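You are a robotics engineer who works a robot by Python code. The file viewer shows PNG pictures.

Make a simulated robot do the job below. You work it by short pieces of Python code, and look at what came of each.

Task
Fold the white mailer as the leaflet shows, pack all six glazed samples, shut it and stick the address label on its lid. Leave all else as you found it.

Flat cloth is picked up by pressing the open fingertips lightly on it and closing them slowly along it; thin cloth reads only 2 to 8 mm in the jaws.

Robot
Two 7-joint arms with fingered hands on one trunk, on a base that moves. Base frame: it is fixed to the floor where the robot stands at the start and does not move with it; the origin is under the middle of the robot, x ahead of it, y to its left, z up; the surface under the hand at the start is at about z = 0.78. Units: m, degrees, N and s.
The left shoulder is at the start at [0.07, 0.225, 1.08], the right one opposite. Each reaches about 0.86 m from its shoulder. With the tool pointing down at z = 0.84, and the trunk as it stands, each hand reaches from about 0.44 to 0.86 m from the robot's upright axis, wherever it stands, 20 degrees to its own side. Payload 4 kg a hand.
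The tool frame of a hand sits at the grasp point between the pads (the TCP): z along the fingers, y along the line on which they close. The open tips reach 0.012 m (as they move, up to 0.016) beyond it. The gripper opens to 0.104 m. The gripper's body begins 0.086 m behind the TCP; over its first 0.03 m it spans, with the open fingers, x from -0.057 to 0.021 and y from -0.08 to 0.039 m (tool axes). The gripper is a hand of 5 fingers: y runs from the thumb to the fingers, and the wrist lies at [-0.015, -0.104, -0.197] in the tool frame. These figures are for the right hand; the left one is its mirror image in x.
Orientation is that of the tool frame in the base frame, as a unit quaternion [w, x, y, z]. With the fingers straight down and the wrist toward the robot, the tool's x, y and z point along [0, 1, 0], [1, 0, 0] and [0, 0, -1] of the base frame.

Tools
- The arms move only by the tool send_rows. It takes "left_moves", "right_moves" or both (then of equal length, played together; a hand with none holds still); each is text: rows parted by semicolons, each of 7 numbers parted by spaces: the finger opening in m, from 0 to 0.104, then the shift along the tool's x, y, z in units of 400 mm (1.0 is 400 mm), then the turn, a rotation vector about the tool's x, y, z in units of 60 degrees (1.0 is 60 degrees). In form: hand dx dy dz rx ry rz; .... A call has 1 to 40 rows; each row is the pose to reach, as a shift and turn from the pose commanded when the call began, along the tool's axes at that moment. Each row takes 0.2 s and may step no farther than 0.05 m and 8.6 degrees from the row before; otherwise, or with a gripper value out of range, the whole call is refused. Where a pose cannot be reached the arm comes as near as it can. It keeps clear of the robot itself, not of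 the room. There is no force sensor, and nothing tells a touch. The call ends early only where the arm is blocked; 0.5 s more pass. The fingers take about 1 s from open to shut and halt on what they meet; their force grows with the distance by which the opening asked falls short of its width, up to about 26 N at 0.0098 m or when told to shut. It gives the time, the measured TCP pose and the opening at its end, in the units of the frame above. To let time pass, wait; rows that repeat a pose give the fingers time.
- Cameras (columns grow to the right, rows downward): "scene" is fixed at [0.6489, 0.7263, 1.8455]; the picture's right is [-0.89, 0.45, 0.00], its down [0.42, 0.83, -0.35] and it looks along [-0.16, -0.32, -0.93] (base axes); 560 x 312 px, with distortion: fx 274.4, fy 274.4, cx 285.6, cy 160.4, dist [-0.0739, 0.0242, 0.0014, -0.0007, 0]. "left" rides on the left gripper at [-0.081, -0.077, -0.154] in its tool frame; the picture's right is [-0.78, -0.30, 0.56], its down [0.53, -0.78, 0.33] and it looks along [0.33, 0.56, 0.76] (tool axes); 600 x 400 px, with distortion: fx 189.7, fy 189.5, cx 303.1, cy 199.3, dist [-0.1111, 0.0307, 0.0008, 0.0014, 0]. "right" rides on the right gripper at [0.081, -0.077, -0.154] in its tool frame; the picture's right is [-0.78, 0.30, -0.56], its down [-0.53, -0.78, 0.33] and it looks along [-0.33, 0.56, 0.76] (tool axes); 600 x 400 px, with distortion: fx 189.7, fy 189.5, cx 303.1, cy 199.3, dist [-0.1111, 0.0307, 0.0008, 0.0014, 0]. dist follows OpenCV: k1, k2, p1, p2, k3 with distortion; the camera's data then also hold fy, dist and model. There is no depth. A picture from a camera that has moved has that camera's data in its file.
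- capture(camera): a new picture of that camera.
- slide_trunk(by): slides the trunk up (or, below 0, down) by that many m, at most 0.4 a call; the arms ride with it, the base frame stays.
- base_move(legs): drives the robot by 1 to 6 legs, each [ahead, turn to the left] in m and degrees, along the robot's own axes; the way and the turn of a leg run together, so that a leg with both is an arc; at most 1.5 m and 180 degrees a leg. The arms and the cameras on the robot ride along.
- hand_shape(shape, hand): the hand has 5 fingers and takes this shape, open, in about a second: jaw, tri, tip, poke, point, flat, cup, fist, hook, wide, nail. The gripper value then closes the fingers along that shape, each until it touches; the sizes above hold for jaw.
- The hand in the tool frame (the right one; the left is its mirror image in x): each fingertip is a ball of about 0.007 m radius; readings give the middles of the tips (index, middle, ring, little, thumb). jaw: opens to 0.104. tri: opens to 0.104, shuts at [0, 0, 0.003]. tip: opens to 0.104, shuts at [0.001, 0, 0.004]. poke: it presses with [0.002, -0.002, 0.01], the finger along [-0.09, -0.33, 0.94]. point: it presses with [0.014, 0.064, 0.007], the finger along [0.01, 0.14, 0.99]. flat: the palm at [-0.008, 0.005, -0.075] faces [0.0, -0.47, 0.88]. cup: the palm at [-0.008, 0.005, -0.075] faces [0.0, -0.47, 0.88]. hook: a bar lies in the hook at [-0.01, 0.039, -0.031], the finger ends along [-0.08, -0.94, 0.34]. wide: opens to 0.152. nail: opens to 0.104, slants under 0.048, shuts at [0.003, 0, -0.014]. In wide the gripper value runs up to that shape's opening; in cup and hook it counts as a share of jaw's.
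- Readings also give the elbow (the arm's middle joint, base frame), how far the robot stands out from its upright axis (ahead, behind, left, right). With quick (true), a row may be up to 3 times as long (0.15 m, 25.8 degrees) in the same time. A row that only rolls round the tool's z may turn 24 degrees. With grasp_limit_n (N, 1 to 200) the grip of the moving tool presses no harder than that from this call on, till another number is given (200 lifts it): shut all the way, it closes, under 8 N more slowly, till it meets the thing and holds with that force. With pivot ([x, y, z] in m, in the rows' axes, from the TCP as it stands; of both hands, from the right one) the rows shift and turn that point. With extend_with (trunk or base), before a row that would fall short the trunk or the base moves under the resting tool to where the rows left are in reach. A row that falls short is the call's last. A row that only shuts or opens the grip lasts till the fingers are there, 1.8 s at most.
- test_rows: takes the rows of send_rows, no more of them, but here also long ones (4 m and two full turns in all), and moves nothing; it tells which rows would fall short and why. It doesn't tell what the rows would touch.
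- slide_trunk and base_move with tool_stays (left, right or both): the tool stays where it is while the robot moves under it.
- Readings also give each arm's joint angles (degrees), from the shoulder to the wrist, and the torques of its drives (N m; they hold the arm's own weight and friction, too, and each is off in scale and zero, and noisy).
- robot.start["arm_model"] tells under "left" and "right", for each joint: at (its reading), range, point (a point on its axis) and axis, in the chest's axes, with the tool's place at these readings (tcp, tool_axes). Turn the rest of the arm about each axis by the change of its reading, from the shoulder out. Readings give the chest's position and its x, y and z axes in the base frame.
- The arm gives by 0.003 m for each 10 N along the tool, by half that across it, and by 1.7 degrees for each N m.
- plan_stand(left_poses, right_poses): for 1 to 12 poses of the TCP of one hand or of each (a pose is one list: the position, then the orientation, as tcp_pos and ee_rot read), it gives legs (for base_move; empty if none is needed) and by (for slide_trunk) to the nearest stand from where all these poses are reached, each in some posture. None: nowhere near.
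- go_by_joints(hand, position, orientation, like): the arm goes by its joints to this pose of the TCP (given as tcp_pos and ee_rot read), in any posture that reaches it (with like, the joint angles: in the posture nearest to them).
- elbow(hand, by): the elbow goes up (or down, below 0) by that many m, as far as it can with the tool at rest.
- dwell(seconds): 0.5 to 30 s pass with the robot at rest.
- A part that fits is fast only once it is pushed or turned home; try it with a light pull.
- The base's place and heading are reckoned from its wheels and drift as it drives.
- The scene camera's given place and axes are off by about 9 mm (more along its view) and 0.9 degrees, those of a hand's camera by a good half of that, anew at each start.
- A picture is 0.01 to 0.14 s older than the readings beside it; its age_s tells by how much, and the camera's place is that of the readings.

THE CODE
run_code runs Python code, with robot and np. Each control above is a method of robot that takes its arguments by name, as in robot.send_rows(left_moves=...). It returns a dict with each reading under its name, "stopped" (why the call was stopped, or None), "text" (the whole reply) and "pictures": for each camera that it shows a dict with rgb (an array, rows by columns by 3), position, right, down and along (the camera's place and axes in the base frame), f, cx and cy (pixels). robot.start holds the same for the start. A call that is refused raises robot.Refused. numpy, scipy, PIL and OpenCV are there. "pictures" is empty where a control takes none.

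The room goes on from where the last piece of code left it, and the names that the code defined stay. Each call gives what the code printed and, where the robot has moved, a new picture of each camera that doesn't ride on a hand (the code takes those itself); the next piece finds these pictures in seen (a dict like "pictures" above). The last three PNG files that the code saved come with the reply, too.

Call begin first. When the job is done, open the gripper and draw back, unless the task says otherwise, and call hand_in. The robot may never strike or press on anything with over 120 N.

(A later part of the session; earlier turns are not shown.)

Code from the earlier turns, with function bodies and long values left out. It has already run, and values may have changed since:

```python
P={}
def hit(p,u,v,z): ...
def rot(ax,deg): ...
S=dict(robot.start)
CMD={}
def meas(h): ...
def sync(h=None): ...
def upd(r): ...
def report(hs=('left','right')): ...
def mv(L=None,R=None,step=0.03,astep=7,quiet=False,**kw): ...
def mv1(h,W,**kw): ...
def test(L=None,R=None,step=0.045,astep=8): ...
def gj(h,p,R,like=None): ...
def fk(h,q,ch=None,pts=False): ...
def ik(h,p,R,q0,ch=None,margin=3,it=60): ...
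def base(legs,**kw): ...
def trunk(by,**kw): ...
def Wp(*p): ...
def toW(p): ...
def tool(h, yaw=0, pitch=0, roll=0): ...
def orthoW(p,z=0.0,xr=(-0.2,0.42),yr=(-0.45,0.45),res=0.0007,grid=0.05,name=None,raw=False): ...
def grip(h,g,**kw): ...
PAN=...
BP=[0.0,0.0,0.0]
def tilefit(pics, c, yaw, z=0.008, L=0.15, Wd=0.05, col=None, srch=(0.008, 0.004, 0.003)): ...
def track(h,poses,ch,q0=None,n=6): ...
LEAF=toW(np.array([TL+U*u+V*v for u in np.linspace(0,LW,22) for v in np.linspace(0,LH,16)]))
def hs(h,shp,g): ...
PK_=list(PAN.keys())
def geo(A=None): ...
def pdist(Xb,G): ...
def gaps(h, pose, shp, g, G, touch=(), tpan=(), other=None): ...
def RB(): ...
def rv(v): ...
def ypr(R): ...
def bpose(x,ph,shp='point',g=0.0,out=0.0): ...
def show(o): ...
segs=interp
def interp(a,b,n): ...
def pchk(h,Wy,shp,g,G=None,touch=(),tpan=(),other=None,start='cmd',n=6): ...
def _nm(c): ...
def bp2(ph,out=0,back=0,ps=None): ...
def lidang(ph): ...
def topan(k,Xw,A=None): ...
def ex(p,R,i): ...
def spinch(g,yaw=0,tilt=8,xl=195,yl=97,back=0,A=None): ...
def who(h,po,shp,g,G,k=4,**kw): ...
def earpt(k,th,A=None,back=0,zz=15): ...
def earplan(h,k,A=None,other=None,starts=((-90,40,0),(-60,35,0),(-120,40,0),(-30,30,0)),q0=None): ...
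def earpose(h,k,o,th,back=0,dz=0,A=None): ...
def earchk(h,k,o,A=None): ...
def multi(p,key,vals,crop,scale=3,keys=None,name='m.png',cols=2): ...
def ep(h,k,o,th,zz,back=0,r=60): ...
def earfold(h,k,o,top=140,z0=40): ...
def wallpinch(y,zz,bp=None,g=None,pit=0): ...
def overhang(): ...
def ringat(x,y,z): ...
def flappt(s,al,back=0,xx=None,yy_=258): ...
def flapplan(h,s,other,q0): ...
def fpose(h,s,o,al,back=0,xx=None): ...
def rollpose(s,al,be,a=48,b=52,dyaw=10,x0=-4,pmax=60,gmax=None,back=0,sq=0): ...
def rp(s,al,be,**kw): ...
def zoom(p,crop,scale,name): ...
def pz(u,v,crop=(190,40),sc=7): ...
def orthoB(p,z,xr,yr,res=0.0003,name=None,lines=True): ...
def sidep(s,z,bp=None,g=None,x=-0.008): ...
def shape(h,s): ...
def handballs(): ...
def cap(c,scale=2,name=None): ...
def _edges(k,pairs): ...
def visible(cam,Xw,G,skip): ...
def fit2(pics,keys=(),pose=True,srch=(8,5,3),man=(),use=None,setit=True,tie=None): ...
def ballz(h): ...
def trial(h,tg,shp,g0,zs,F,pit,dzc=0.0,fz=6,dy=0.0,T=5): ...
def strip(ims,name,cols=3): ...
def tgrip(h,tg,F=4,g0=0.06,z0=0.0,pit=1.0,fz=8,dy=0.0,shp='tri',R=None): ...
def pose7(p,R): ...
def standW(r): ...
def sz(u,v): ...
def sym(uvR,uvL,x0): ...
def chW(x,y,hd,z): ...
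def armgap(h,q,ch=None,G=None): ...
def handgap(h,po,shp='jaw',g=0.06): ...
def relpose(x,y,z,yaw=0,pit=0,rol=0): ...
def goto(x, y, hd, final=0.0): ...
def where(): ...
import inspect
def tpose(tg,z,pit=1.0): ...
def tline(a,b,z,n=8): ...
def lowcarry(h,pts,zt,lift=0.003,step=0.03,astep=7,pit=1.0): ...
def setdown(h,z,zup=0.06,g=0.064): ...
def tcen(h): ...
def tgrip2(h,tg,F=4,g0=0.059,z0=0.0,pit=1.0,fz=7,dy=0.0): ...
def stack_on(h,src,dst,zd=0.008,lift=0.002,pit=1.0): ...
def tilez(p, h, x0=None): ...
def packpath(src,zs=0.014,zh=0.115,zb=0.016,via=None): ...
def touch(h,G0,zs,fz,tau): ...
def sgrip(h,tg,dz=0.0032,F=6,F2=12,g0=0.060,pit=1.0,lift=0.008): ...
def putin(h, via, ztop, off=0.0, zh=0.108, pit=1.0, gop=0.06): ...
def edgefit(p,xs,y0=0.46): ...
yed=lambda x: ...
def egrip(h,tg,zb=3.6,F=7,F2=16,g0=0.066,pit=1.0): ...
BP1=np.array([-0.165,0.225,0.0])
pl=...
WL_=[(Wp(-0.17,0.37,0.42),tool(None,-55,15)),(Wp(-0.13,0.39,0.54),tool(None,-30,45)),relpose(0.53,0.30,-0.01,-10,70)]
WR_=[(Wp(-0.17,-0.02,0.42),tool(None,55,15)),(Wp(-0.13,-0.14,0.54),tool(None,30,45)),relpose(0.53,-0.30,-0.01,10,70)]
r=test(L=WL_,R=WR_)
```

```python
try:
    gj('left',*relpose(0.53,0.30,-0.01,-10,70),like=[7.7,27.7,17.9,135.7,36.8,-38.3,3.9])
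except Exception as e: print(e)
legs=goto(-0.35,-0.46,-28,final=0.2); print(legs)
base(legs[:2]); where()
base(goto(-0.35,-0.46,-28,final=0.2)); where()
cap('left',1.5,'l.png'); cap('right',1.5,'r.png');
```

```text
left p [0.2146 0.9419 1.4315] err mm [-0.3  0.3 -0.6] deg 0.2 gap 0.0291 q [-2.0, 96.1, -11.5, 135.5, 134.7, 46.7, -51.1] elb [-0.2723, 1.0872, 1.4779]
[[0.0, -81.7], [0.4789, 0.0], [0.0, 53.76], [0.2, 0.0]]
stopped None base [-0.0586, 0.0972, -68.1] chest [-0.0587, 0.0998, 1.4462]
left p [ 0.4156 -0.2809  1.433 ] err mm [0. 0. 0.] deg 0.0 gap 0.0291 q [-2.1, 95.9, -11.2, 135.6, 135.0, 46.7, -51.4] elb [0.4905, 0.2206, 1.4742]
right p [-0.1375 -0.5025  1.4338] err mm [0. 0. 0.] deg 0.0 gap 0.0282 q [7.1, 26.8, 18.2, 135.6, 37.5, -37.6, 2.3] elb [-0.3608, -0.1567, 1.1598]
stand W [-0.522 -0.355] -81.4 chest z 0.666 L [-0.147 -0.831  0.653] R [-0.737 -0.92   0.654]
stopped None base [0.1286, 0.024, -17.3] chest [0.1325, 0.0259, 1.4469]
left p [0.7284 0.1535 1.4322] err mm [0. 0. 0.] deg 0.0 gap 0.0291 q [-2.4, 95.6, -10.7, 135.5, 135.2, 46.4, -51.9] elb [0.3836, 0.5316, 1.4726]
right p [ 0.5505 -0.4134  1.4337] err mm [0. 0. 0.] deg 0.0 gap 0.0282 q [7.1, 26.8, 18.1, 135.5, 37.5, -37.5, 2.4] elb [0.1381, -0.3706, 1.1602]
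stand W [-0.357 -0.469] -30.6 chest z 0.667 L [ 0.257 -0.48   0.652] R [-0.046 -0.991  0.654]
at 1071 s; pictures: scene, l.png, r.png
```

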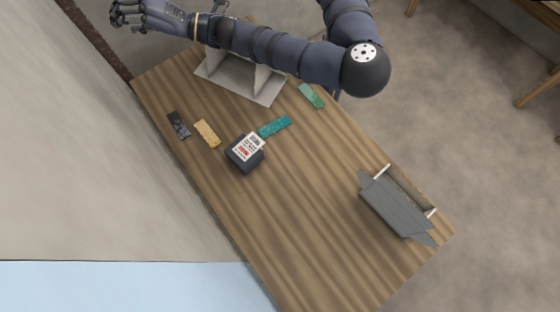

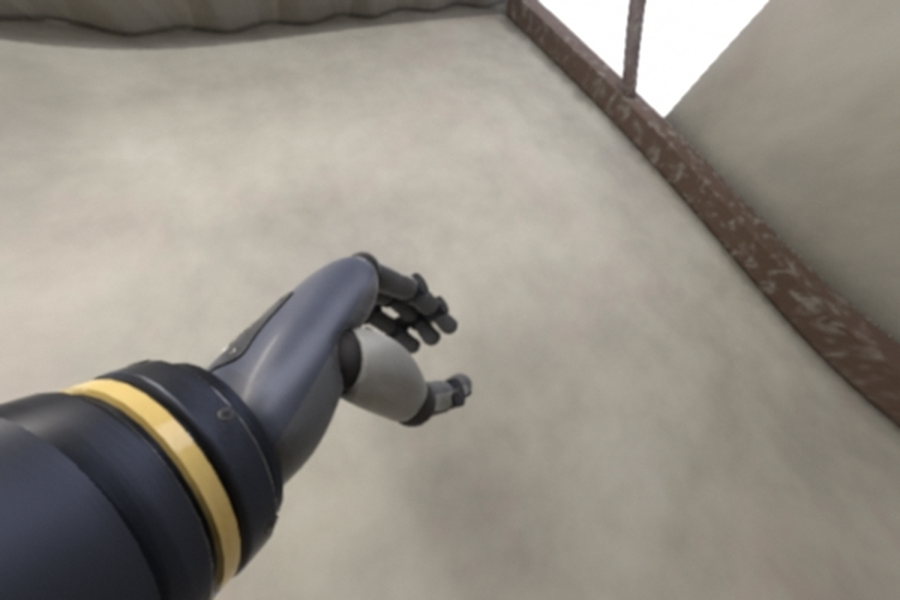

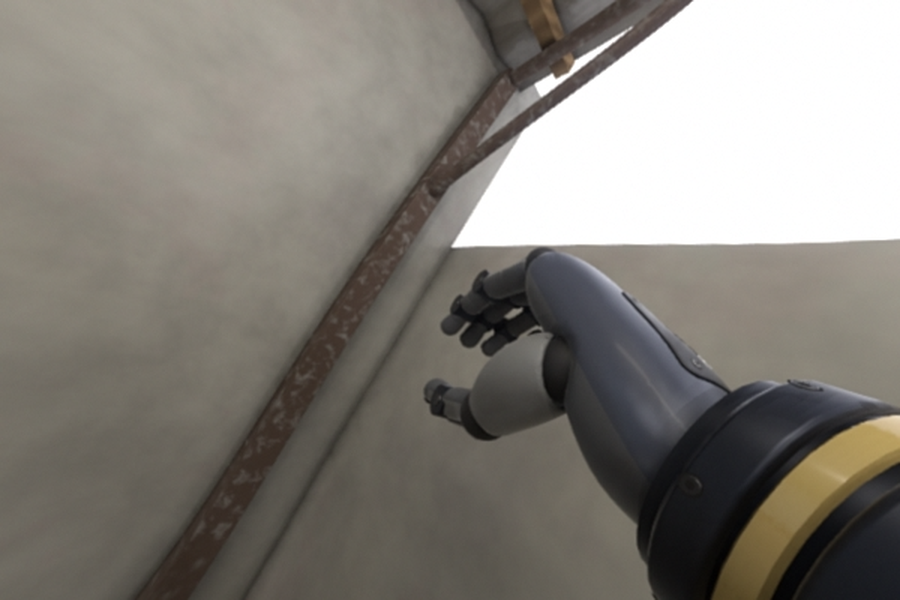

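```python
o=hs('left','tri',0.046); print(type(o),len(o),[np.shape(a) for a in o]); print(list(zip(o[0],np.round(o[1],3).tolist(),np.round(o[2],3)))[:60:3])
X0,Y0,H0=-0.357,-0.469,-30.6
for cz in (0.44,0.48,0.52,0.56):
    ch=chW(X0,Y0,H0,cz)
    for nm,pts in (('blk',[(0.30,-0.635,-6),(0.303,-0.5,-3),(0.305,-0.3,-3),(0.305,-0.16,-3),(0.2,-0.10,-3),(0.03,-0.15,-3)]),('yel',[(0.227,-0.513,0),(0.303,-0.5,-3)]),('teal',[(-0.015,-0.348,-99),(-0.03,-0.25,-50),(-0.05,-0.2,-3)])):
        ps=[tpose(t,0.011) for a,b in zip(pts[:-1],pts[1:]) for t in np.linspace(a,b,3)]
        b=track('left',ps,ch)
        if b is None: print(cz,nm,None); continue
        g=[armgap('left',q,ch) for q in b[1]]
        print(cz,nm,b[0][0],len(ps),round(b[0][1]),b[1][0].round(),'leaf',min(x['leaf'] for x in g),'box',min(x['box'] for x in g),'low',min(x['low'] for x in g))
```

```text
<class 'tuple'> 3 [(70,), (70, 3), (70,)]
[('i0', [-0.007, 0.034, -0.079], np.float64(0.01)), ('i1', [-0.005, 0.046, -0.036], np.float64(0.008)), ('i2', [-0.003, 0.038, -0.008], np.float64(0.007)), ('itip', [-0.001, 0.03, 0.004], np.float64(0.007)), ('m0', [0.011, 0.031, -0.047], np.float64(0.009)), ('m1', [0.01, 0.012, -0.031], np.float64(0.007)), ('m2', [0.009, -0.002, -0.042], np.float64(0.007)), ('r0', [0.028, 0.029, -0.067], np.float64(0.009)), ('r1', [0.028, 0.017, -0.037], np.float64(0.008)), ('r2', [0.026, -0.002, -0.044], np.float64(0.007)), ('l0', [0.044, 0.022, -0.088], np.float64(0.01)), ('l1', [0.044, 0.017, -0.046], np.float64(0.008)), ('l2', [0.043, -0.003, -0.048], np.float64(0.007)), ('ltip', [0.041, -0.008, -0.062], np.float64(0.007)), ('t0', [-0.005, -0.036, -0.065], np.float64(0.013)), ('t1', [-0.003, -0.037, -0.028], np.float64(0.01)), ('t2', [-0.001, -0.032, -0.004], np.float64(0.008)), ('palm',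 [-0.004, 0.003, -0.097], np.float64(0.015)), ('palm', [-0.0, -0.051, -0.126], np.float64(0.015)), ('palm', [0.016, -0.015, -0.107], np.float64(0.015))]
0.44 blk 15 15 9 [ 63.  29. -89.  75.  30. -66.  88.] leaf 133 box 111 low 156
0.44 yel 3 3 11 [  73.   47. -111.  104. -153.   71.  -67.] leaf 153 box 325 low 156
0.44 teal 6 6 6 [-43.  95. -19. 129.  81.  -7. -44.] leaf 184 box 145 low 156
0.48 blk 10 15 3 [  77.   22. -122.   68. -137.   51.  -74.] leaf 166 box 179 low 156
0.48 yel 3 3 39 [  9.  20. -21.  99.  -9. -76.  54.] leaf 117 box 254 low 124
0.48 teal 6 6 13 [-19.  84. -42. 122.  83. -13. -53.] leaf 197 box 143 low 156
0.52 blk 15 15 3 [  80.   11. -144.   60.   52.  -39.  118.] leaf 173 box 123 low 156
0.52 yel 3 3 42 [  8.  19. -22.  92. -11. -70.  57.] leaf 105 box 257 low 156
0.52 teal 6 6 21 [  3.  79. -67. 115.  88. -10. -59.] leaf 197 box 141 low 156
0.56 blk 15 15 7 [ 32.   5. -26.  50. -14. -52.  55.] leaf 60 box 99 low 156
0.56 yel 3 3 34 [  6.  11. -14.  84. -17. -61.  51.] leaf 73 box 292 low 156
0.56 teal 6 6 23 [  49.   72. -124.  107.   71.    5.  -36.] leaf 197 box 145 low 156
at 1071 s; pictures: none, as the robot has not moved
```

```python
h='left'
Wy=[(Wp(0.22,-0.33,0.60),tool(None,-45,50)),(Wp(0.16,-0.28,0.45),tool(None,-45,20)),(Wp(0.16,-0.30,0.33),tool(None,-30,3))]
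ps=[po for seg in segs(Wy,5,CMD[h][:2]) for po in seg]
b=track(h,ps,None,q0=np.array(S['left_joint angles'])); print(b[0],len(ps),b[1][::3].round(),b[1][-1].round())
r=test(L=Wy)
if 'every row' in r['text']:
    mv1(h,Wy); cap('left',2,'l.png')
```

```text
(15, np.float64(6.8888693911534915)) 15 [[  5. 113. -27. 137. 128.  52. -32.]
 [ 19. 130. -54. 135. 103.  47.  -0.]
 [ 15. 136. -63. 134.  89.  42.  10.]
 [  6. 133. -64. 134.  90.  33.   5.]
 [-10. 125. -50. 134. 131.  29. -26.]] [-29. 124. -33. 132. 152.  34. -37.]
11 rows: every row is in reach
left fingertips at the last pose, as now bent (base frame): [[0.612, 0.296, 1.107], [0.616, 0.312, 1.107], [0.622, 0.328, 1.11], [0.628, 0.342, 1.124], [0.57, 0.315, 1.106]]
left p [0.5938 0.3091 1.109 ] err mm [ 0.9  2.4 -1. ] deg 0.2 gap 0.0291 q [-30.4, 124.6, -32.5, 131.5, 150.8, 33.8, -35.0] elb [0.4446, 0.4573, 1.5916]
at 1076 s; pictures: scene, l.png
```

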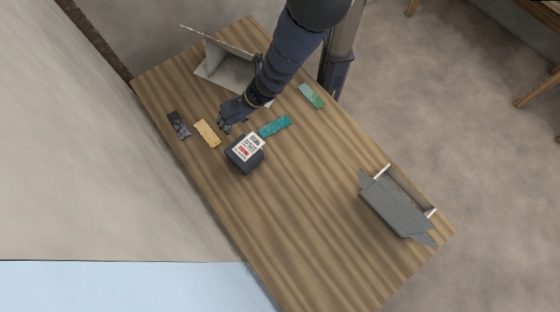

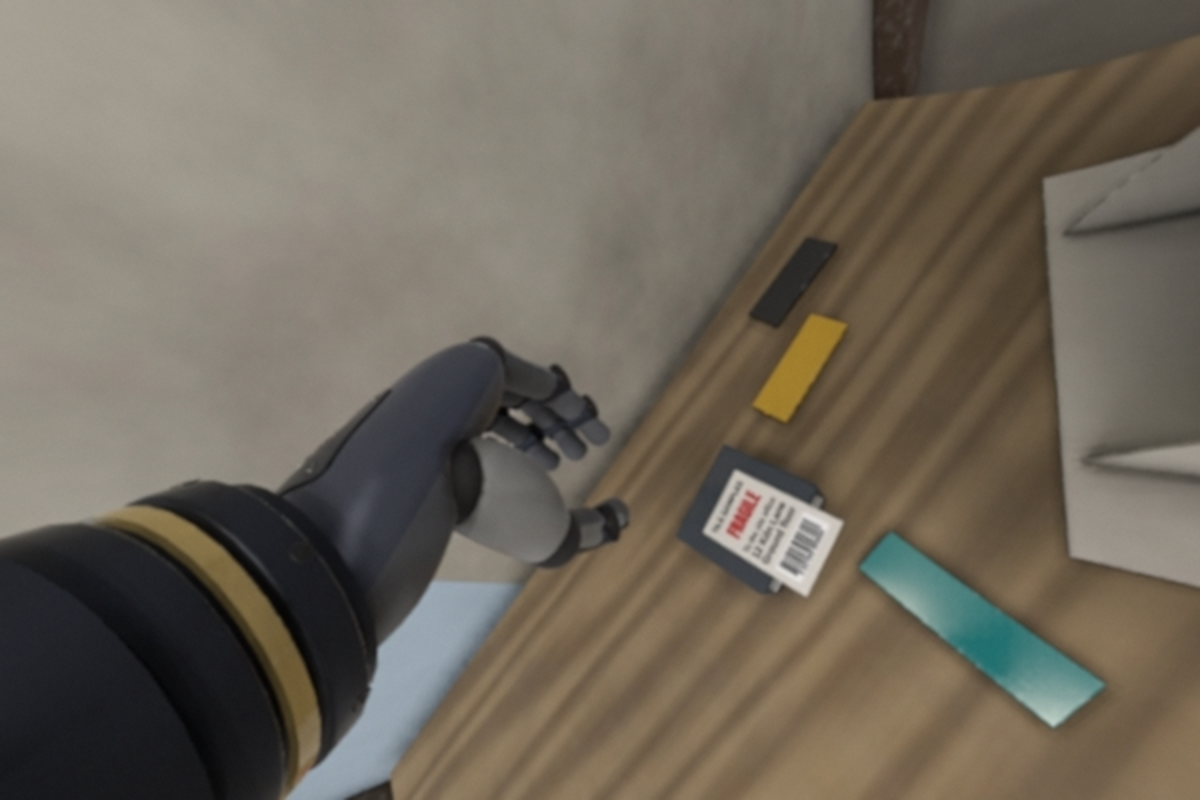

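```python
p=P['left']
orthoW(p,0.008,(-0.14,0.42),(-0.78,-0.16),res=0.0006,grid=0.05,name='o.png')
orthoW(p,0.07,(0.04,0.28),(-0.44,-0.20),res=0.0003,grid=0.02,name='o2.png')
TT=tilefit([p],(-0.015,-0.348),-99,srch=(0.012,0.005,0.003)); TY=tilefit([p],(0.227,-0.513),0,srch=(0.012,0.005,0.003)); TK=tilefit([p],(0.30,-0.635),-6,col='black',srch=(0.012,0.005,0.003))
```

```text
tile [ -0.0185  -0.343  -99.1486] n 36 ends 11 med mm 0.29
tile [ 0.222  -0.5094 -1.5923] n 59 ends 16 med mm 0.71
tile [ 0.3008 -0.6355 -6.6533] n 31 ends 8 med mm 0.22
at 1076 s; pictures: o.png, o2.png
```

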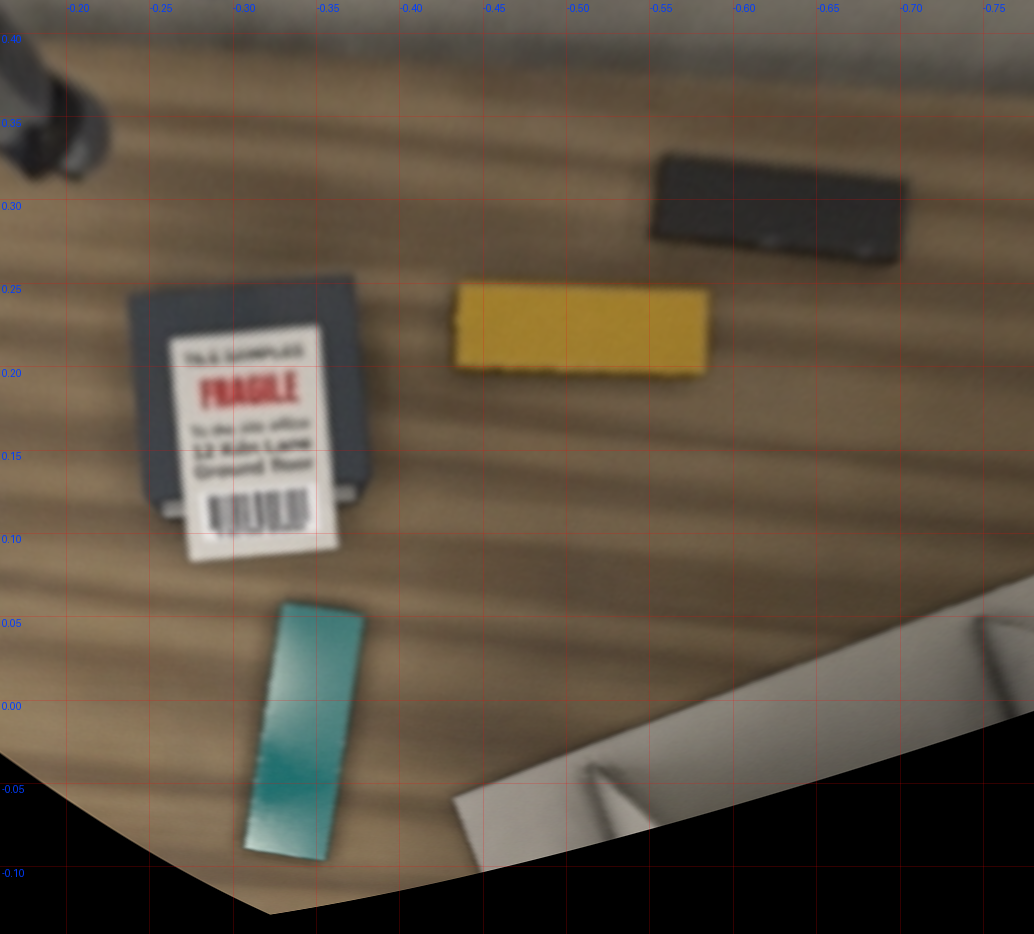

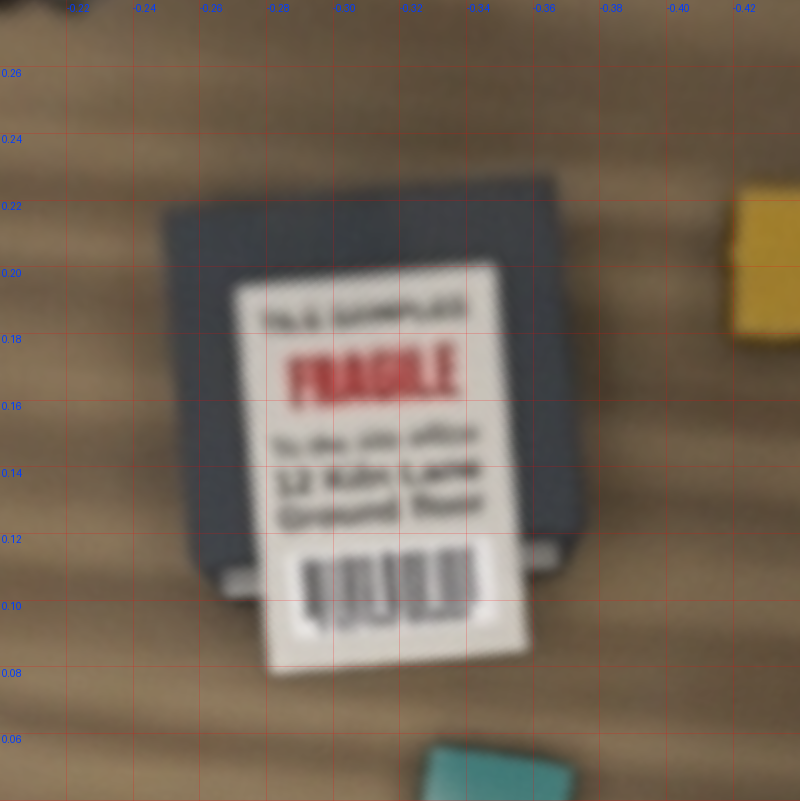

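```python
mv1(h,[(Wp(0.22,-0.42,0.36),tool(None,-10,1))],quiet=True)
shape(h,'tri'); grip(h,0.059)
trunk(-0.14); print('right arm',armgap('right',S['right_joint angles']))
def clr(h,po,shp='tri',g=0.06):
    N_,C,r_=hs(h,'jaw',g); W3=toW(po[0]+C@po[1].T); low=[n[-3:]!='tip' for n in N_]
    wall=(0.402+0.048*W3[:,1]-W3[:,0]-r_).min()
    q=(W3-[0.165,-0.31,0.036])@rot([0,0,1],5); d=np.linalg.norm(np.maximum(np.abs(q+[0.012,0,0])-[0.072,0.06,0.036],0),axis=1)-r_
    lf=(np.linalg.norm(W3[:,None]-LEAF[None],axis=2).min(1)-r_).min()
    return round(wall*1000),round(d.min()*1000),round(lf*1000)
PK_=[TK,(0.308,-0.55,-3),(0.308,-0.3,-3),(0.305,-0.14,-3),(0.085,-0.12,-3)]
ps=[tpose(t,0.011) for a,b in zip(PK_[:-1],PK_[1:]) for t in np.linspace(a,b,4)]
print([clr(h,po) for po in ps])
b=track(h,[tpose(TK,0.15),tpose(TK,0.06)]+ps,None,q0=np.array(S['left_joint angles'])); print(b[0],len(ps)+2,b[1][::3].round(),[armgap(h,q)['leaf'] for q in b[1]])
r=test(L=[tpose(TK,0.15),tpose(TK,0.011)]+[tpose(t,0.011) for t in PK_[1:]])
```

```text
STOPPED None ['left hand out of reach, approached as far as the arm can: row 3 (row 3: joint 2, 5 at its end (1 is at the shoulder); short by 0.021 m and 3.0 degrees)'] ['left']
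left p [0.6335 0.2583 1.1224] err mm [-45.4  54.6 -17.6] deg 11.2 gap 0.0291 q [-45.9, 146.5, -17.6, 131.6, 164.7, 41.5, -14.9] elb [0.5188, 0.339, 1.6242]
Traceback (most recent call last):
  File "code204", line 1, in <module>
    mv1(h,[(Wp(0.22,-0.42,0.36),tool(None,-10,1))],quiet=True)
    ~~~^^^^^^^^^^^^^^^^^^^^^^^^^^^^^^^^^^^^^^^^^^^^^^^^^^^^^^^
  File "code4", line 59, in mv1
    def mv1(h,W,**kw): return mv(**{('L' if h=='left' else 'R'):W},**kw)
                              ~~^^^^^^^^^^^^^^^^^^^^^^^^^^^^^^^^^^^^^^^^
  File "code4", line 58, in mv
    return play(plan(L,R,step,astep),quiet,**kw)
  File "code71", line 6, in play
    if not ok and not soft: raise Stop('move stopped')
                            ^^^^^^^^^^^^^^^^^^^^^^^^^^
Stop: move stopped
at 1077 s; pictures: scene
```

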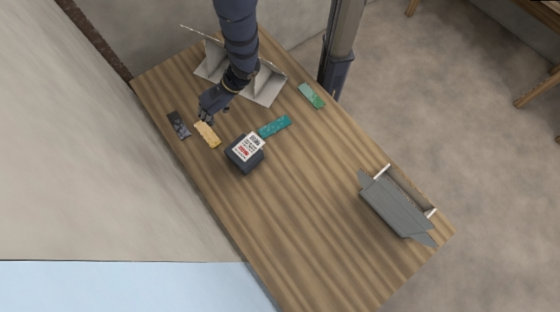

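```python
sync(h)
mv1(h,[(Wp(0.16,-0.28,0.33),tool(None,-40,1))],quiet=True)
for k in range(3):
    r=upd(robot.elbow(hand=h,by=-0.2)); print(r['stopped'],S['left_joint angles'],armgap(h,S['left_joint angles']))
report([h])
```

```text
None [-7.6, 115.8, -47.2, 127.1, 152.8, 14.7, -54.5] {'leaf': 360, 'box': 382, 'low': 477, 'elb': [0.0, -0.06, 0.79]}
None [-4.5, 114.5, -49.0, 127.1, 158.7, 14.0, -61.5] {'leaf': 359, 'box': 382, 'low': 477, 'elb': [-0.01, -0.05, 0.79]}
None [-4.5, 114.6, -48.9, 127.1, 158.7, 14.0, -61.4] {'leaf': 359, 'box': 383, 'low': 478, 'elb': [-0.01, -0.06, 0.79]}
left p [0.5881 0.3271 1.1126] err mm [-0.3  0.9  2.6] deg 0.4 gap 0.0291 q [-4.5, 114.6, -48.9, 127.1, 158.7, 14.0, -61.4] elb [0.3757, 0.505, 1.5668]
at 1081 s; pictures: scene
```

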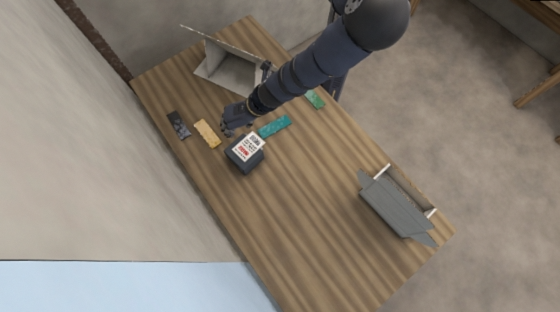

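```python
Wy=[(Wp(0.12,-0.28,0.28),tool(None,-95,1))]
print(clr(h,Wy[0])); r=test(L=Wy)
if 'every row' in r['text']:
    mv1(h,Wy)
    for k in range(3):
        r=upd(robot.elbow(hand=h,by=-0.15)); print(r['stopped'],S['left_joint angles'],armgap(h,S['left_joint angles']))
```

```text
Traceback (most recent call last):
  File "code206", line 2, in <module>
    print(clr(h,Wy[0])); r=test(L=Wy)
          ^^^
NameError: name 'clr' is not defined
at 1081 s; pictures: none, as the robot has not moved
```

```python
def clr(h,po,shp='tri',g=0.06):
    N_,C,r_=hs(h,'jaw',g); W3=toW(po[0]+C@po[1].T)
    wall=(0.402+0.048*W3[:,1]-W3[:,0]-r_).min()
    q=(W3-[0.165,-0.31,0.036])@rot([0,0,1],5); d=np.linalg.norm(np.maximum(np.abs(q+[0.012,0,0])-[0.072,0.06,0.036],0),axis=1)-r_
    lf=(np.linalg.norm(W3[:,None]-LEAF[None],axis=2).min(1)-r_).min()
    return round(wall*1000),round(d.min()*1000),round(lf*1000)
Wy=[(Wp(0.12,-0.28,0.28),tool(None,-95,1))]
print(clr(h,Wy[0])); r=test(L=Wy)
if 'every row' in r['text']:
    mv1(h,Wy)
    for k in range(3):
        r=upd(robot.elbow(hand=h,by=-0.15)); print(r['stopped'],S['left_joint angles'],armgap(h,S['left_joint angles']))
```

```text
(209, 198, 241)
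7 rows: every row is in reach
left fingertips at the last pose, as now bent (base frame): [[0.545, 0.299, 1.059], [0.562, 0.302, 1.058], [0.579, 0.303, 1.061], [0.594, 0.303, 1.075], [0.545, 0.344, 1.059]]
left p [0.5485 0.3198 1.0629] err mm [-0.9  2.8  2.9] deg 0.6 gap 0.0291 q [28.7, 98.1, -73.1, 109.8, 139.4, -32.8, -95.3] elb [0.3551, 0.5379, 1.4725]
None [117.4, 106.8, -146.5, 109.7, 113.1, -48.6, -77.6] {'leaf': 378, 'box': 291, 'low': 426, 'elb': [-0.07, -0.0, 0.61]}
None [117.3, 106.7, -146.4, 109.7, 113.2, -48.5, -77.6] {'leaf': 378, 'box': 291, 'low': 427, 'elb': [-0.07, -0.0, 0.61]}
None [117.3, 106.7, -146.4, 109.7, 113.2, -48.5, -77.6] {'leaf': 378, 'box': 291, 'low': 427, 'elb': [-0.07, -0.0, 0.61]}
at 1087 s; pictures: scene
```

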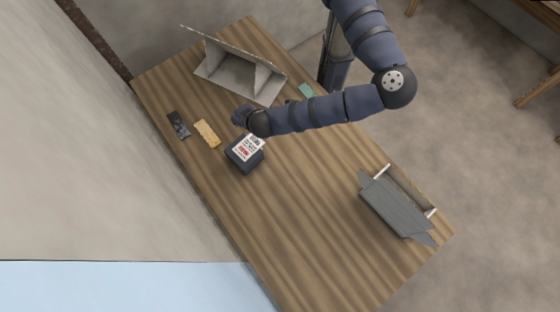

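```python
q0=np.array(S['left_joint angles']); po=(Wp(0.12,-0.28,0.30),tool(None,-80,1))
q1,e=ik(h,po[0],po[1],[-10,60,-15,110,80,-50,-50]); print(q1.round(),e)
tr=[fk(h,q0+(q1-q0)*t) for t in np.linspace(0,1,9)]
print([ (toW(a[0]).round(2).tolist(),clr(h,a[:2])) for a in tr])
if min(min(clr(h,a[:2])) for a in tr)>80:
    gj(h,*po,like=q1); print(armgap(h,S['left_joint angles']))
```

```text
[-61.  63.  38. 117.  98. -48. -56.] 9.357148123798438e-06
[([0.12, -0.28, 0.28], (207, 200, 244)), ([0.14, -0.26, 0.31], (190, 218, 270)), ([0.16, -0.28, 0.32], (175, 229, 270)), ([0.15, -0.32, 0.32], (170, 228, 250)), ([0.14, -0.37, 0.31], (174, 225, 221)), ([0.12, -0.39, 0.3], (185, 221, 197)), ([0.11, -0.39, 0.3], (199, 214, 193)), ([0.11, -0.35, 0.3], (214, 210, 212)), ([0.12, -0.28, 0.3], (208, 218, 253))]
left p [0.5506 0.3178 1.0841] err mm [1.2 0.8 4.1] deg 0.1 gap 0.0291 q [-53.1, 58.5, 36.9, 117.7, 94.5, -55.6, -54.3] elb [0.2354, 0.5303, 1.3361]
{'leaf': 375, 'box': 250, 'low': 451, 'elb': [-0.14, 0.0, 0.56]}
at 1094 s; pictures: scene
```

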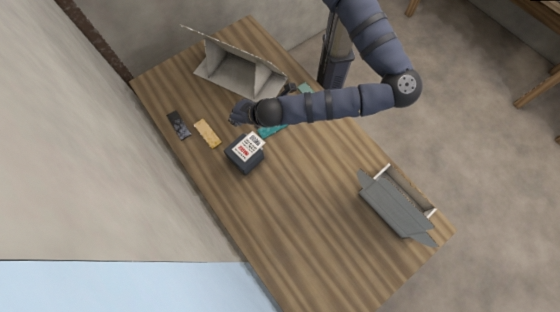

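```python
Wy=[(Wp(0.24,-0.42,0.33),tool(None,-25,1))]
r=test(L=Wy); mv1(h,Wy)
shape(h,'tri'); grip(h,0.059)
trunk(-0.145); print('right arm',armgap('right',S['right_joint angles']),'left',armgap(h,S['left_joint angles']))
PK_=[TK,(0.308,-0.55,-3),(0.308,-0.3,-3),(0.305,-0.14,-3),(0.085,-0.12,-3)]
ps=[tpose(t,0.011) for a,b in zip(PK_[:-1],PK_[1:]) for t in np.linspace(a,b,4)]
print([clr(h,po) for po in ps])
b=track(h,[tpose(TK,0.15),tpose(TK,0.06)]+ps,None,q0=np.array(S['left_joint angles'])); print(b[0],len(ps)+2,b[1][::3].round(),[armgap(h,q)['leaf'] for q in b[1]])
r=test(L=[tpose(TK,0.15),tpose(TK,0.011)]+[tpose(t,0.011) for t in PK_[1:]])
```

```text
7 rows: every row is in reach
left fingertips at the last pose, as now bent (base frame): [[0.719, 0.198, 1.111], [0.721, 0.215, 1.111], [0.727, 0.231, 1.114], [0.731, 0.245, 1.128], [0.676, 0.213, 1.112]]
left p [0.6972 0.2071 1.1155] err mm [-1.1 -1.1  5.5] deg 0.3 gap 0.0291 q [5.6, 52.6, -11.5, 119.3, 32.6, -72.9, 36.9] elb [0.3791, 0.4555, 1.2492]
left tri 0.0965 [[-0.0079, 0.0554, 0.0041], [0.0088, 0.0585, 0.0042], [0.0245, -0.008, -0.0526], [0.0352, -0.008, -0.0572], [-0.0005, -0.0588, 0.0023]]
stopped None chest [0.1302, 0.0265, 1.3017]
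left p [0.6976 0.2062 0.972 ] err mm [0. 0. 0.] deg 0.0 gap 0.0595 q [5.7, 52.5, -11.5, 119.2, 32.5, -72.9, 36.8] elb [0.3792, 0.4577, 1.1054]
right p [ 0.551  -0.4139  1.2889] err mm [0. 0. 0.] deg 0.0 gap 0.0282 q [7.0, 26.9, 18.0, 135.5, 37.3, -37.3, 2.6] elb [0.1389, -0.3719, 1.0146]
right arm {'leaf': 324, 'box': 827, 'low': 185, 'elb': [-0.44, -0.86, 0.23]} left {'leaf': 227, 'box': 159, 'low': 271, 'elb': [-0.01, -0.11, 0.32]}
[(13, 228, 196), (12, 202, 206), (12, 176, 216), (11, 151, 227), (11, 151, 227), (15, 82, 255), (19, 30, 283), (23, 30, 315), (23, 30, 315), (27, 33, 336), (30, 55, 357), (34, 85, 384), (34, 85, 384), (107, 88, 334), (181, 94, 293), (255, 115, 265)]
Traceback (most recent call last):
  File "code209", line 8, in <module>
    b=track(h,[tpose(TK,0.15),tpose(TK,0.06)]+ps,None,q0=np.array(S['left_joint angles'])); print(b[0],len(ps)+2,b[1][::3].round(),[armgap(h,q)['leaf'] for q in b[1]])
                                                                                                                                    ~~~~~~^^^^^
  File "code169", line 4, in armgap
    return dict(leaf=round((np.linalg.norm(W3[:,None]-LEAF[None],axis=2).min()-0.05)*1000),box=round((pdist(toB(X),G or geo()).min()-0.05)*1000),low=round(W3[:,2].min()*1000-50),elb=toW(J[3]).round(2).tolist())
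                                                                                                                        ~~~^^
  File "code90", line 15, in geo
    T=[panT(k,A) for k in PK_]; return np.array([t[0] for t in T]),np.array([t[1] for t in T])
       ~~~~^^^^^
  File "code63", line 4, in panT
    A=A or ANG; par,hp,d,_=PAN[k]
                           ~~~^^^
TypeError: unhashable type: 'numpy.ndarray'
at 1102 s; pictures: scene
```

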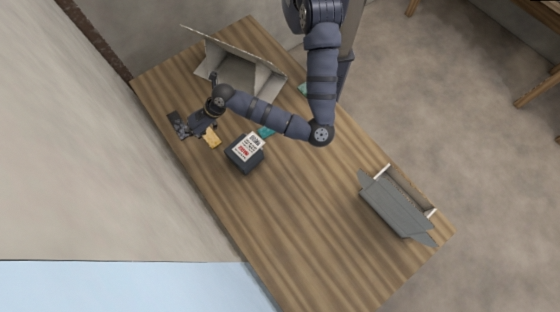

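```python
import linecache,re
BLK=PK_
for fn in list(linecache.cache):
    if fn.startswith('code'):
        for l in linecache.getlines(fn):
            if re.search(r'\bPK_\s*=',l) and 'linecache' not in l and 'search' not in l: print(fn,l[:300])
print(list(PAN))
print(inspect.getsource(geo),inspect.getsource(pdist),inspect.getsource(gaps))
```

```text
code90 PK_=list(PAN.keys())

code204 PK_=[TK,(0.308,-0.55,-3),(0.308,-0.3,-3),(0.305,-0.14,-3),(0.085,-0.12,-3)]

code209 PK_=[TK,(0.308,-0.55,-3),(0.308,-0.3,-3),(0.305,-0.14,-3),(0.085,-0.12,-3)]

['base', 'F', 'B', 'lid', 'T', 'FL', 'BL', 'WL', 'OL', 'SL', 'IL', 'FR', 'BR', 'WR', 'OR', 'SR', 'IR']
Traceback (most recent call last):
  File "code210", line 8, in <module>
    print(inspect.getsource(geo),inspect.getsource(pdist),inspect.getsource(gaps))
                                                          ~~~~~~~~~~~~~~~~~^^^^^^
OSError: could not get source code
at 1102 s; pictures: none, as the robot has not moved
```

```python
PK_=list(PAN.keys())
b=track(h,[tpose(TK,0.15),tpose(TK,0.06)]+ps,None,q0=np.array(S['left_joint angles'])); print(b[0],len(ps)+2,b[1][::3].round(),[armgap(h,q)['leaf'] for q in b[1]])
r=test(L=[tpose(TK,0.15),tpose(TK,0.011)]+[tpose(t,0.011) for t in BLK[1:]])
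if 'every row' in r['text']:
    mv1(h,[tpose((0.275,-0.60,-6),0.10)]); print(armgap(h,S['left_joint angles']))
    p=cap(h,2,'l.png'); TK=tilefit([p],TK[:2],TK[2],col='black'); orthoW(p,0.0,(0.15,0.45),(-0.78,-0.42),res=0.0004,grid=0.02,name='o.png')
```

```text
(18, np.float64(3.0)) 18 [[ 39.  17. -36.  81.   3. -82.  54.]
 [ 32.  16. -38.  64.  -2. -62.  60.]
 [ 27.  22. -35.  72.   0. -62.  60.]
 [  2.  53. -23.  86.  19. -45.  57.]
 [ -9.  64. -20.  81.  30. -30.  55.]
 [-41.  69.  -1.  90.  17. -22.  72.]] [114, 98, 88, 100, 114, 128, 128, 171, 207, 232, 232, 242, 247, 249, 249, 249, 249, 249]
27 rows: every row is in reach
left fingertips at the last pose, as now bent (base frame): [[0.515, 0.464, 0.79], [0.512, 0.481, 0.79], [0.466, 0.488, 0.849], [0.462, 0.499, 0.856], [0.442, 0.459, 0.79]]
left p [0.7749 0.0441 0.8818] err mm [1.2 3.  1.8] deg 0.5 gap 0.0595 q [28.1, 18.3, -32.1, 86.7, -0.8, -79.1, 53.5] elb [0.4478, 0.2588, 1.0331]
{'leaf': 112, 'box': 324, 'low': 200, 'elb': [0.01, -0.31, 0.25]}
tile [ 0.2943 -0.6314 -6.2152] n 63 ends 15 med mm 1.38
at 1104 s; pictures: scene, l.png, o.png
```

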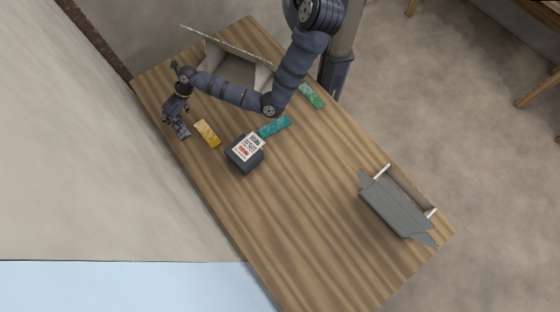

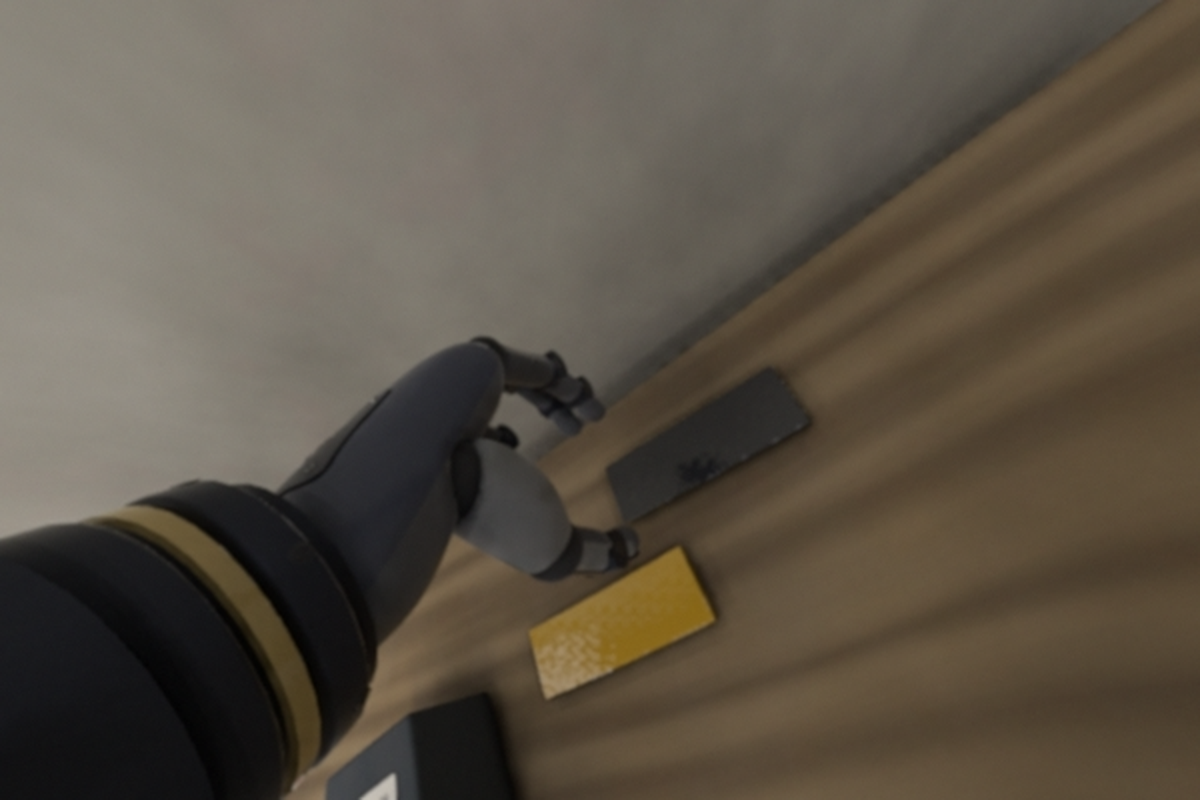

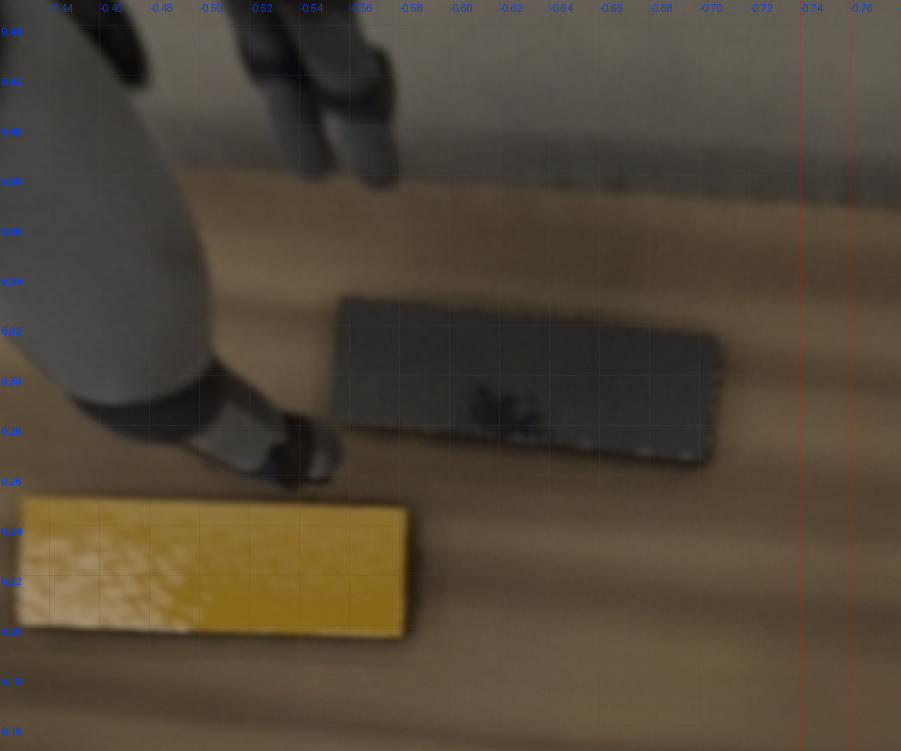

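```python
def slide(h,pts,seg=0.07,zb=8.8,pit=1.0):
    # drags a gripped tile over the table, keeping the fingertips just at table level
    p0=toW(CMD[h][0]); cur=np.array([p0[0],p0[1],ypr(CMD[h][1])[0]]); z=toW(meas(h)[0])[2]; log=[]
    z=p0[2]+0.003
    for t in pts:
        t=np.array(t,float); n=int(max(1,np.ceil(max(np.linalg.norm(t[:2]-cur[:2])/seg,abs(t[2]-cur[2])/25))))
        for k in range(1,n+1):
            mv1(h,[tpose(cur+(t-cur)*k/n,z,pit)],step=0.018,astep=6,quiet=True); b=ballz(h)[[0,1,4]].mean(); g=S[h+'_finger_gap']; log.append((round(z*1000,1),round(b,1),g))
            if g<0.039: print('grip lost at',cur+(t-cur)*k/n,log); return False
            z+=np.clip(0.8*(zb-b)/1000,-0.002,0.002)
        cur=t
    print(log); return True
def letgo(h,zup=0.06,g=0.062):
    p0=toW(CMD[h][0]); mv1(h,[(None,None,g)],quiet=True,grasp_limit_n=200); mv1(h,[(Wp(p0[0],p0[1],zup),)],step=0.012,quiet=True)
print(ypr(CMD[h][1]))
TK=np.array([0.2955,-0.630,-6.1])
mv1(h,[tpose(TK,0.05)],quiet=True)
G0,zt,tau=tgrip2(h,TK)
if 0.04<S[h+'_finger_gap']<0.047:
    ok=slide(h,[(0.306,-0.57,-3),(0.308,-0.3,-3),(0.305,-0.14,-3),(0.09,-0.12,-3)])
    letgo(h); p=cap(h,2,'l.png'); print(S['left_joint angles'])
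```

```text
[-5.667  1.     0.   ]
z 0.0075 F [ 0.7 -0.6  7.8] gap 0.0587 balls [6.5 6.7 6.8]
  closed 0.0474 balls [7.9 8.2 8. ] F [-3.   0.2  8.3] [[-0.0084, 0.0258, 0.0037], [0.009, 0.0271, 0.0035], [0.0249, -0.0071, -0.0611], [0.0361, -0.0066, -0.0669], [0.0003, -0.0369, 0.0033]]
  ease 0.045 [7.9 8.6 8.7] [ 26.3  26.7 -35.8]
[(np.float64(10.5), np.float64(8.8), 0.0447), (np.float64(10.5), np.float64(7.6), 0.0451), (np.float64(11.5), np.float64(8.1), 0.0451), (np.float64(12.0), np.float64(9.1), 0.0452), (np.float64(11.7), np.float64(12.0), 0.0449), (np.float64(9.7), np.float64(9.4), 0.0448), (np.float64(9.2), np.float64(9.0), 0.0451), (np.float64(9.0), np.float64(8.3), 0.0448), (np.float64(9.4), np.float64(8.6), 0.0445), (np.float64(9.6), np.float64(9.3), 0.045), (np.float64(9.1), np.float64(9.6), 0.0451), (np.float64(8.5), np.float64(8.2), 0.0451)]
[-66.2, 35.5, 33.3, 115.7, 28.1, -29.8, 33.9]
at 1129 s; pictures: scene, l.png
```

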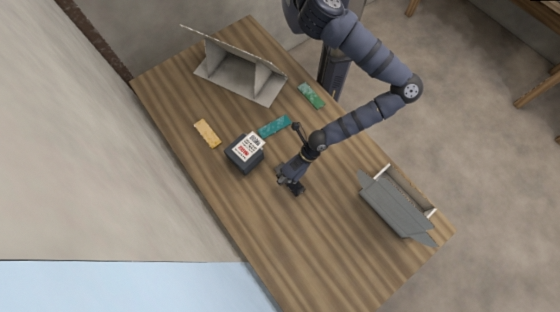

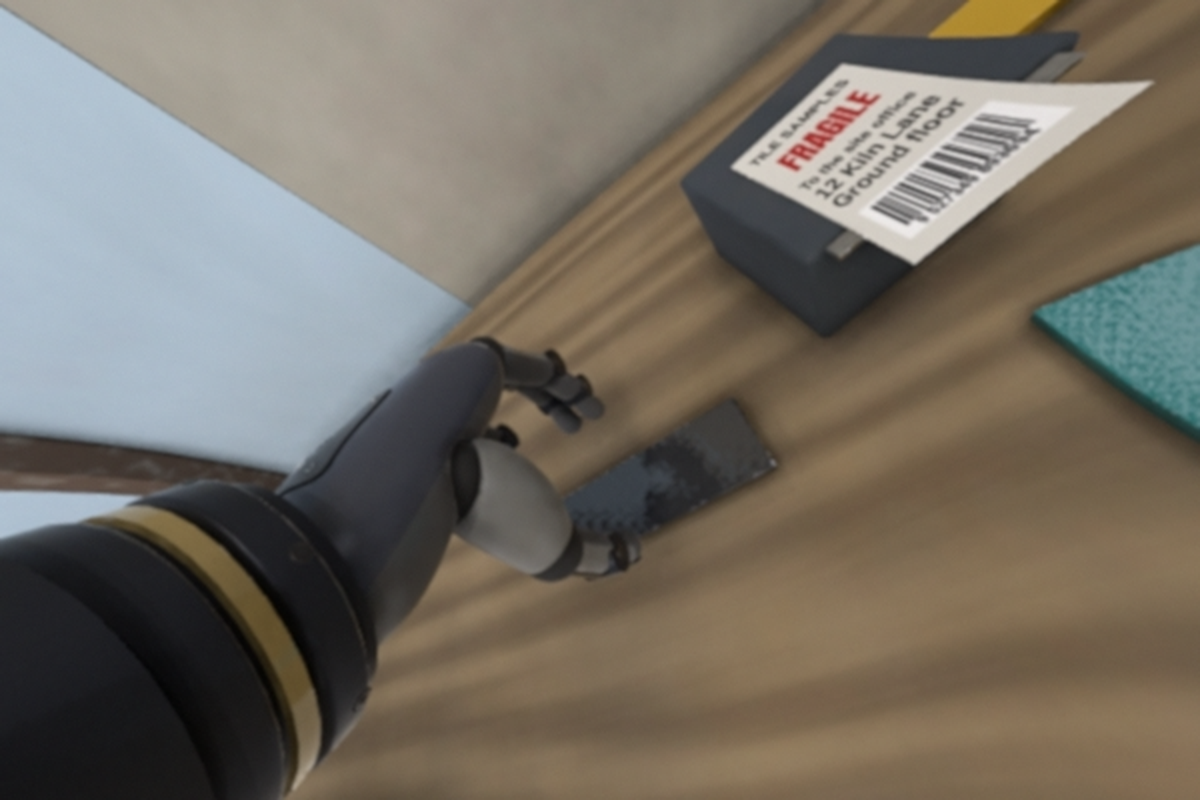

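```python
TK=tilefit([p],(0.085,-0.12),-4,col='black')
TEAL=[TT,(-0.04,-0.24,-80),(-0.11,-0.12,-3)]
ps=[tpose(t,0.011) for a,b in zip(TEAL[:-1],TEAL[1:]) for t in np.linspace(a,b,4)]
print([clr(h,po) for po in ps])
Wy=[(*tpose((0.02,-0.2,-45),0.09),0.059),tpose(TT,0.06)]
r=test(L=Wy+[tpose(t,0.011) for t in TEAL])
if 'every row' in r['text']:
    mv1(h,Wy); p=cap(h,2,'l.png'); TT=tilefit([p],TT[:2],TT[2]); print(armgap(h,S['left_joint angles']))
```

```text
tile [ 0.0913 -0.1179 -3.4589] n 26 ends 8 med mm 0.46
[(337, 59, 167), (358, 59, 185), (365, 58, 206), (370, 58, 231), (370, 58, 231), (386, 83, 264), (414, 133, 259), (450, 180, 252)]
28 rows: every row is in reach
left fingertips at the last pose, as now bent (base frame): [[0.327, 0.42, 0.791], [0.324, 0.435, 0.791], [0.276, 0.444, 0.849], [0.272, 0.454, 0.856], [0.249, 0.414, 0.791]]
left p [0.4269 0.2254 0.8411] err mm [-2.2  1.4  1.1] deg 0.6 gap 0.0593 q [-43.2, 33.1, 15.3, 124.1, 70.5, -67.9, -70.9] elb [0.1538, 0.4482, 1.0898]
tile [ -0.0199  -0.3428 -98.456 ] n 42 ends 8 med mm 0.30
{'leaf': 192, 'box': 157, 'low': 208, 'elb': [-0.23, -0.06, 0.31]}
at 1132 s; pictures: scene, l.png
```

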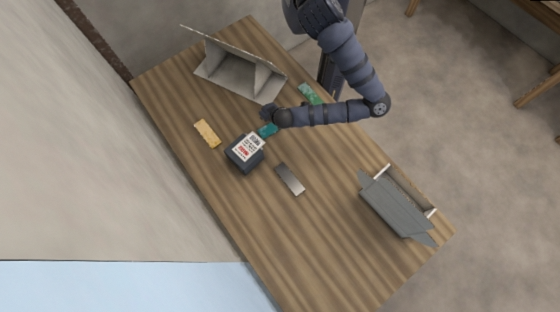

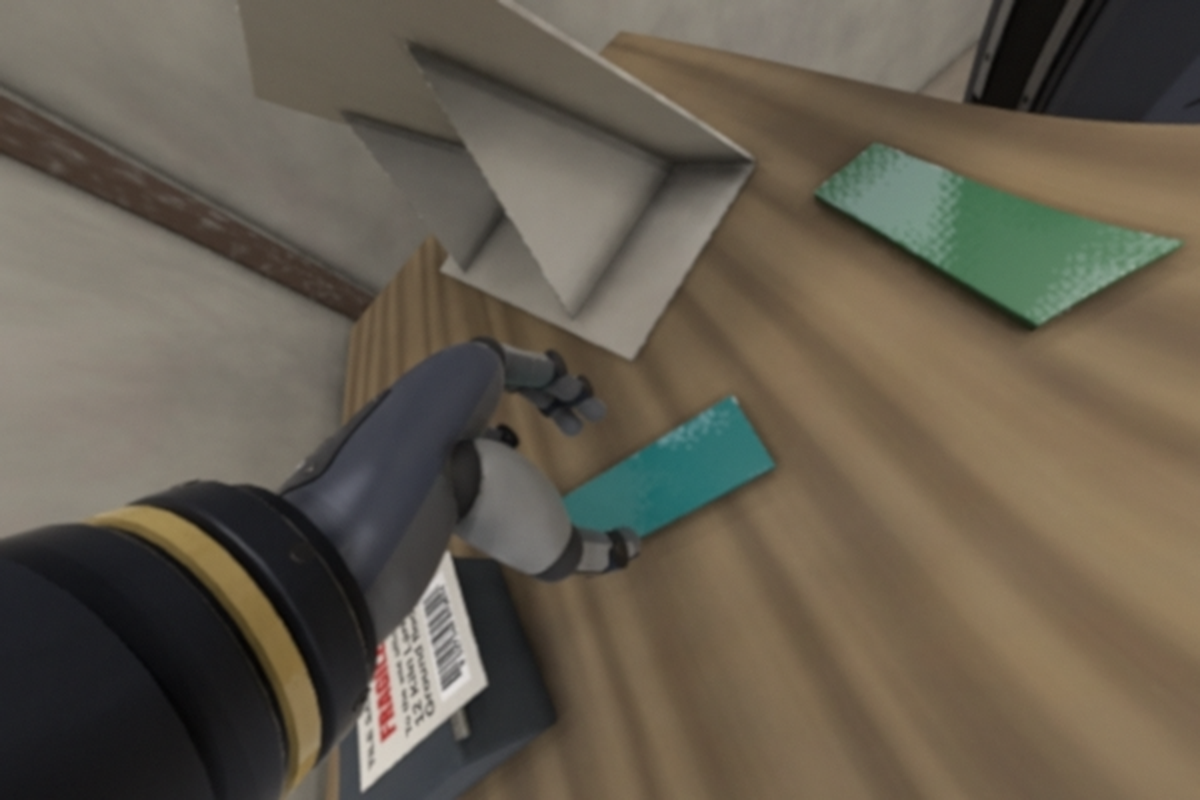

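```python
TG=tilefit([p],(-0.252,-0.354),-4,srch=(0.012,0.005,0.003))
G0,zt,tau=tgrip2(h,TT)
if 0.04<S[h+'_finger_gap']<0.047:
    ok=slide(h,[(-0.04,-0.24,-80),(-0.105,-0.12,-3)]); letgo(h); print(S['left_joint angles'],armgap(h,S['left_joint angles']))
    TT=tilefit([cap(h,0)],(-0.11,-0.12),-3)
    if ok:
        mv1(h,[(*tpose(TK,0.055),0.059)],quiet=True); TK=tilefit([cap(h,0)],TK[:2],TK[2],col='black')
        cap(h,2,'l.png')
```

```text
tile [-0.2534 -0.3569 -3.8504] n 51 ends 15 med mm 0.38
z 0.006 F [0.5 0.2 8.8] gap 0.059 balls [8.3 8.3 8.2]
  closed 0.0483 balls [7.9 8.6 8. ] F [0.5 0.7 7.2] [[-0.0092, 0.027, 0.0039], [0.0091, 0.0276, 0.0032], [0.0244, -0.0074, -0.0584], [0.036, -0.0087, -0.0651], [0.0, -0.0377, 0.0033]]
  ease 0.0452 [7.9 9.  7.6] [ 24.9  27.  -35.8]
[(np.float64(9.0), np.float64(8.9), 0.0442), (np.float64(8.9), np.float64(9.3), 0.0442), (np.float64(8.5), np.float64(9.2), 0.0442), (np.float64(8.2), np.float64(8.9), 0.0444), (np.float64(8.1), np.float64(8.9), 0.044), (np.float64(8.0), np.float64(7.8), 0.044)]
STOPPED None ["left hand out of reach, approached as far as the arm can: row 4 (row 4: the arm would meet the robot's body; short by 0.011 m and 0.0 degrees)"] []
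left p [0.2921 0.4229 0.8236] err mm [ -1.6   1.8 -16.4] deg 0.3 gap 0.0613 q [-66.3, -13.8, 46.4, 120.3, 68.6, -34.1, -44.0] elb [-0.032, 0.2436, 1.1588]
Traceback (most recent call last):
  File "code212", line 14, in letgo
    p0=toW(CMD[h][0]); mv1(h,[(None,None,g)],quiet=True,grasp_limit_n=200); mv1(h,[(Wp(p0[0],p0[1],zup),)],step=0.012,quiet=True)
                                                                            ~~~^^^^^^^^^^^^^^^^^^^^^^^^^^^^^^^^^^^^^^^^^^^^^^^^^^
  File "code4", line 59, in mv1
    def mv1(h,W,**kw): return mv(**{('L' if h=='left' else 'R'):W},**kw)
                              ~~^^^^^^^^^^^^^^^^^^^^^^^^^^^^^^^^^^^^^^^^
  File "code4", line 58, in mv
    return play(plan(L,R,step,astep),quiet,**kw)
  File "code71", line 6, in play
    if not ok and not soft: raise Stop('move stopped')
                            ^^^^^^^^^^^^^^^^^^^^^^^^^^
Stop: move stopped
at 1149 s; pictures: scene
```

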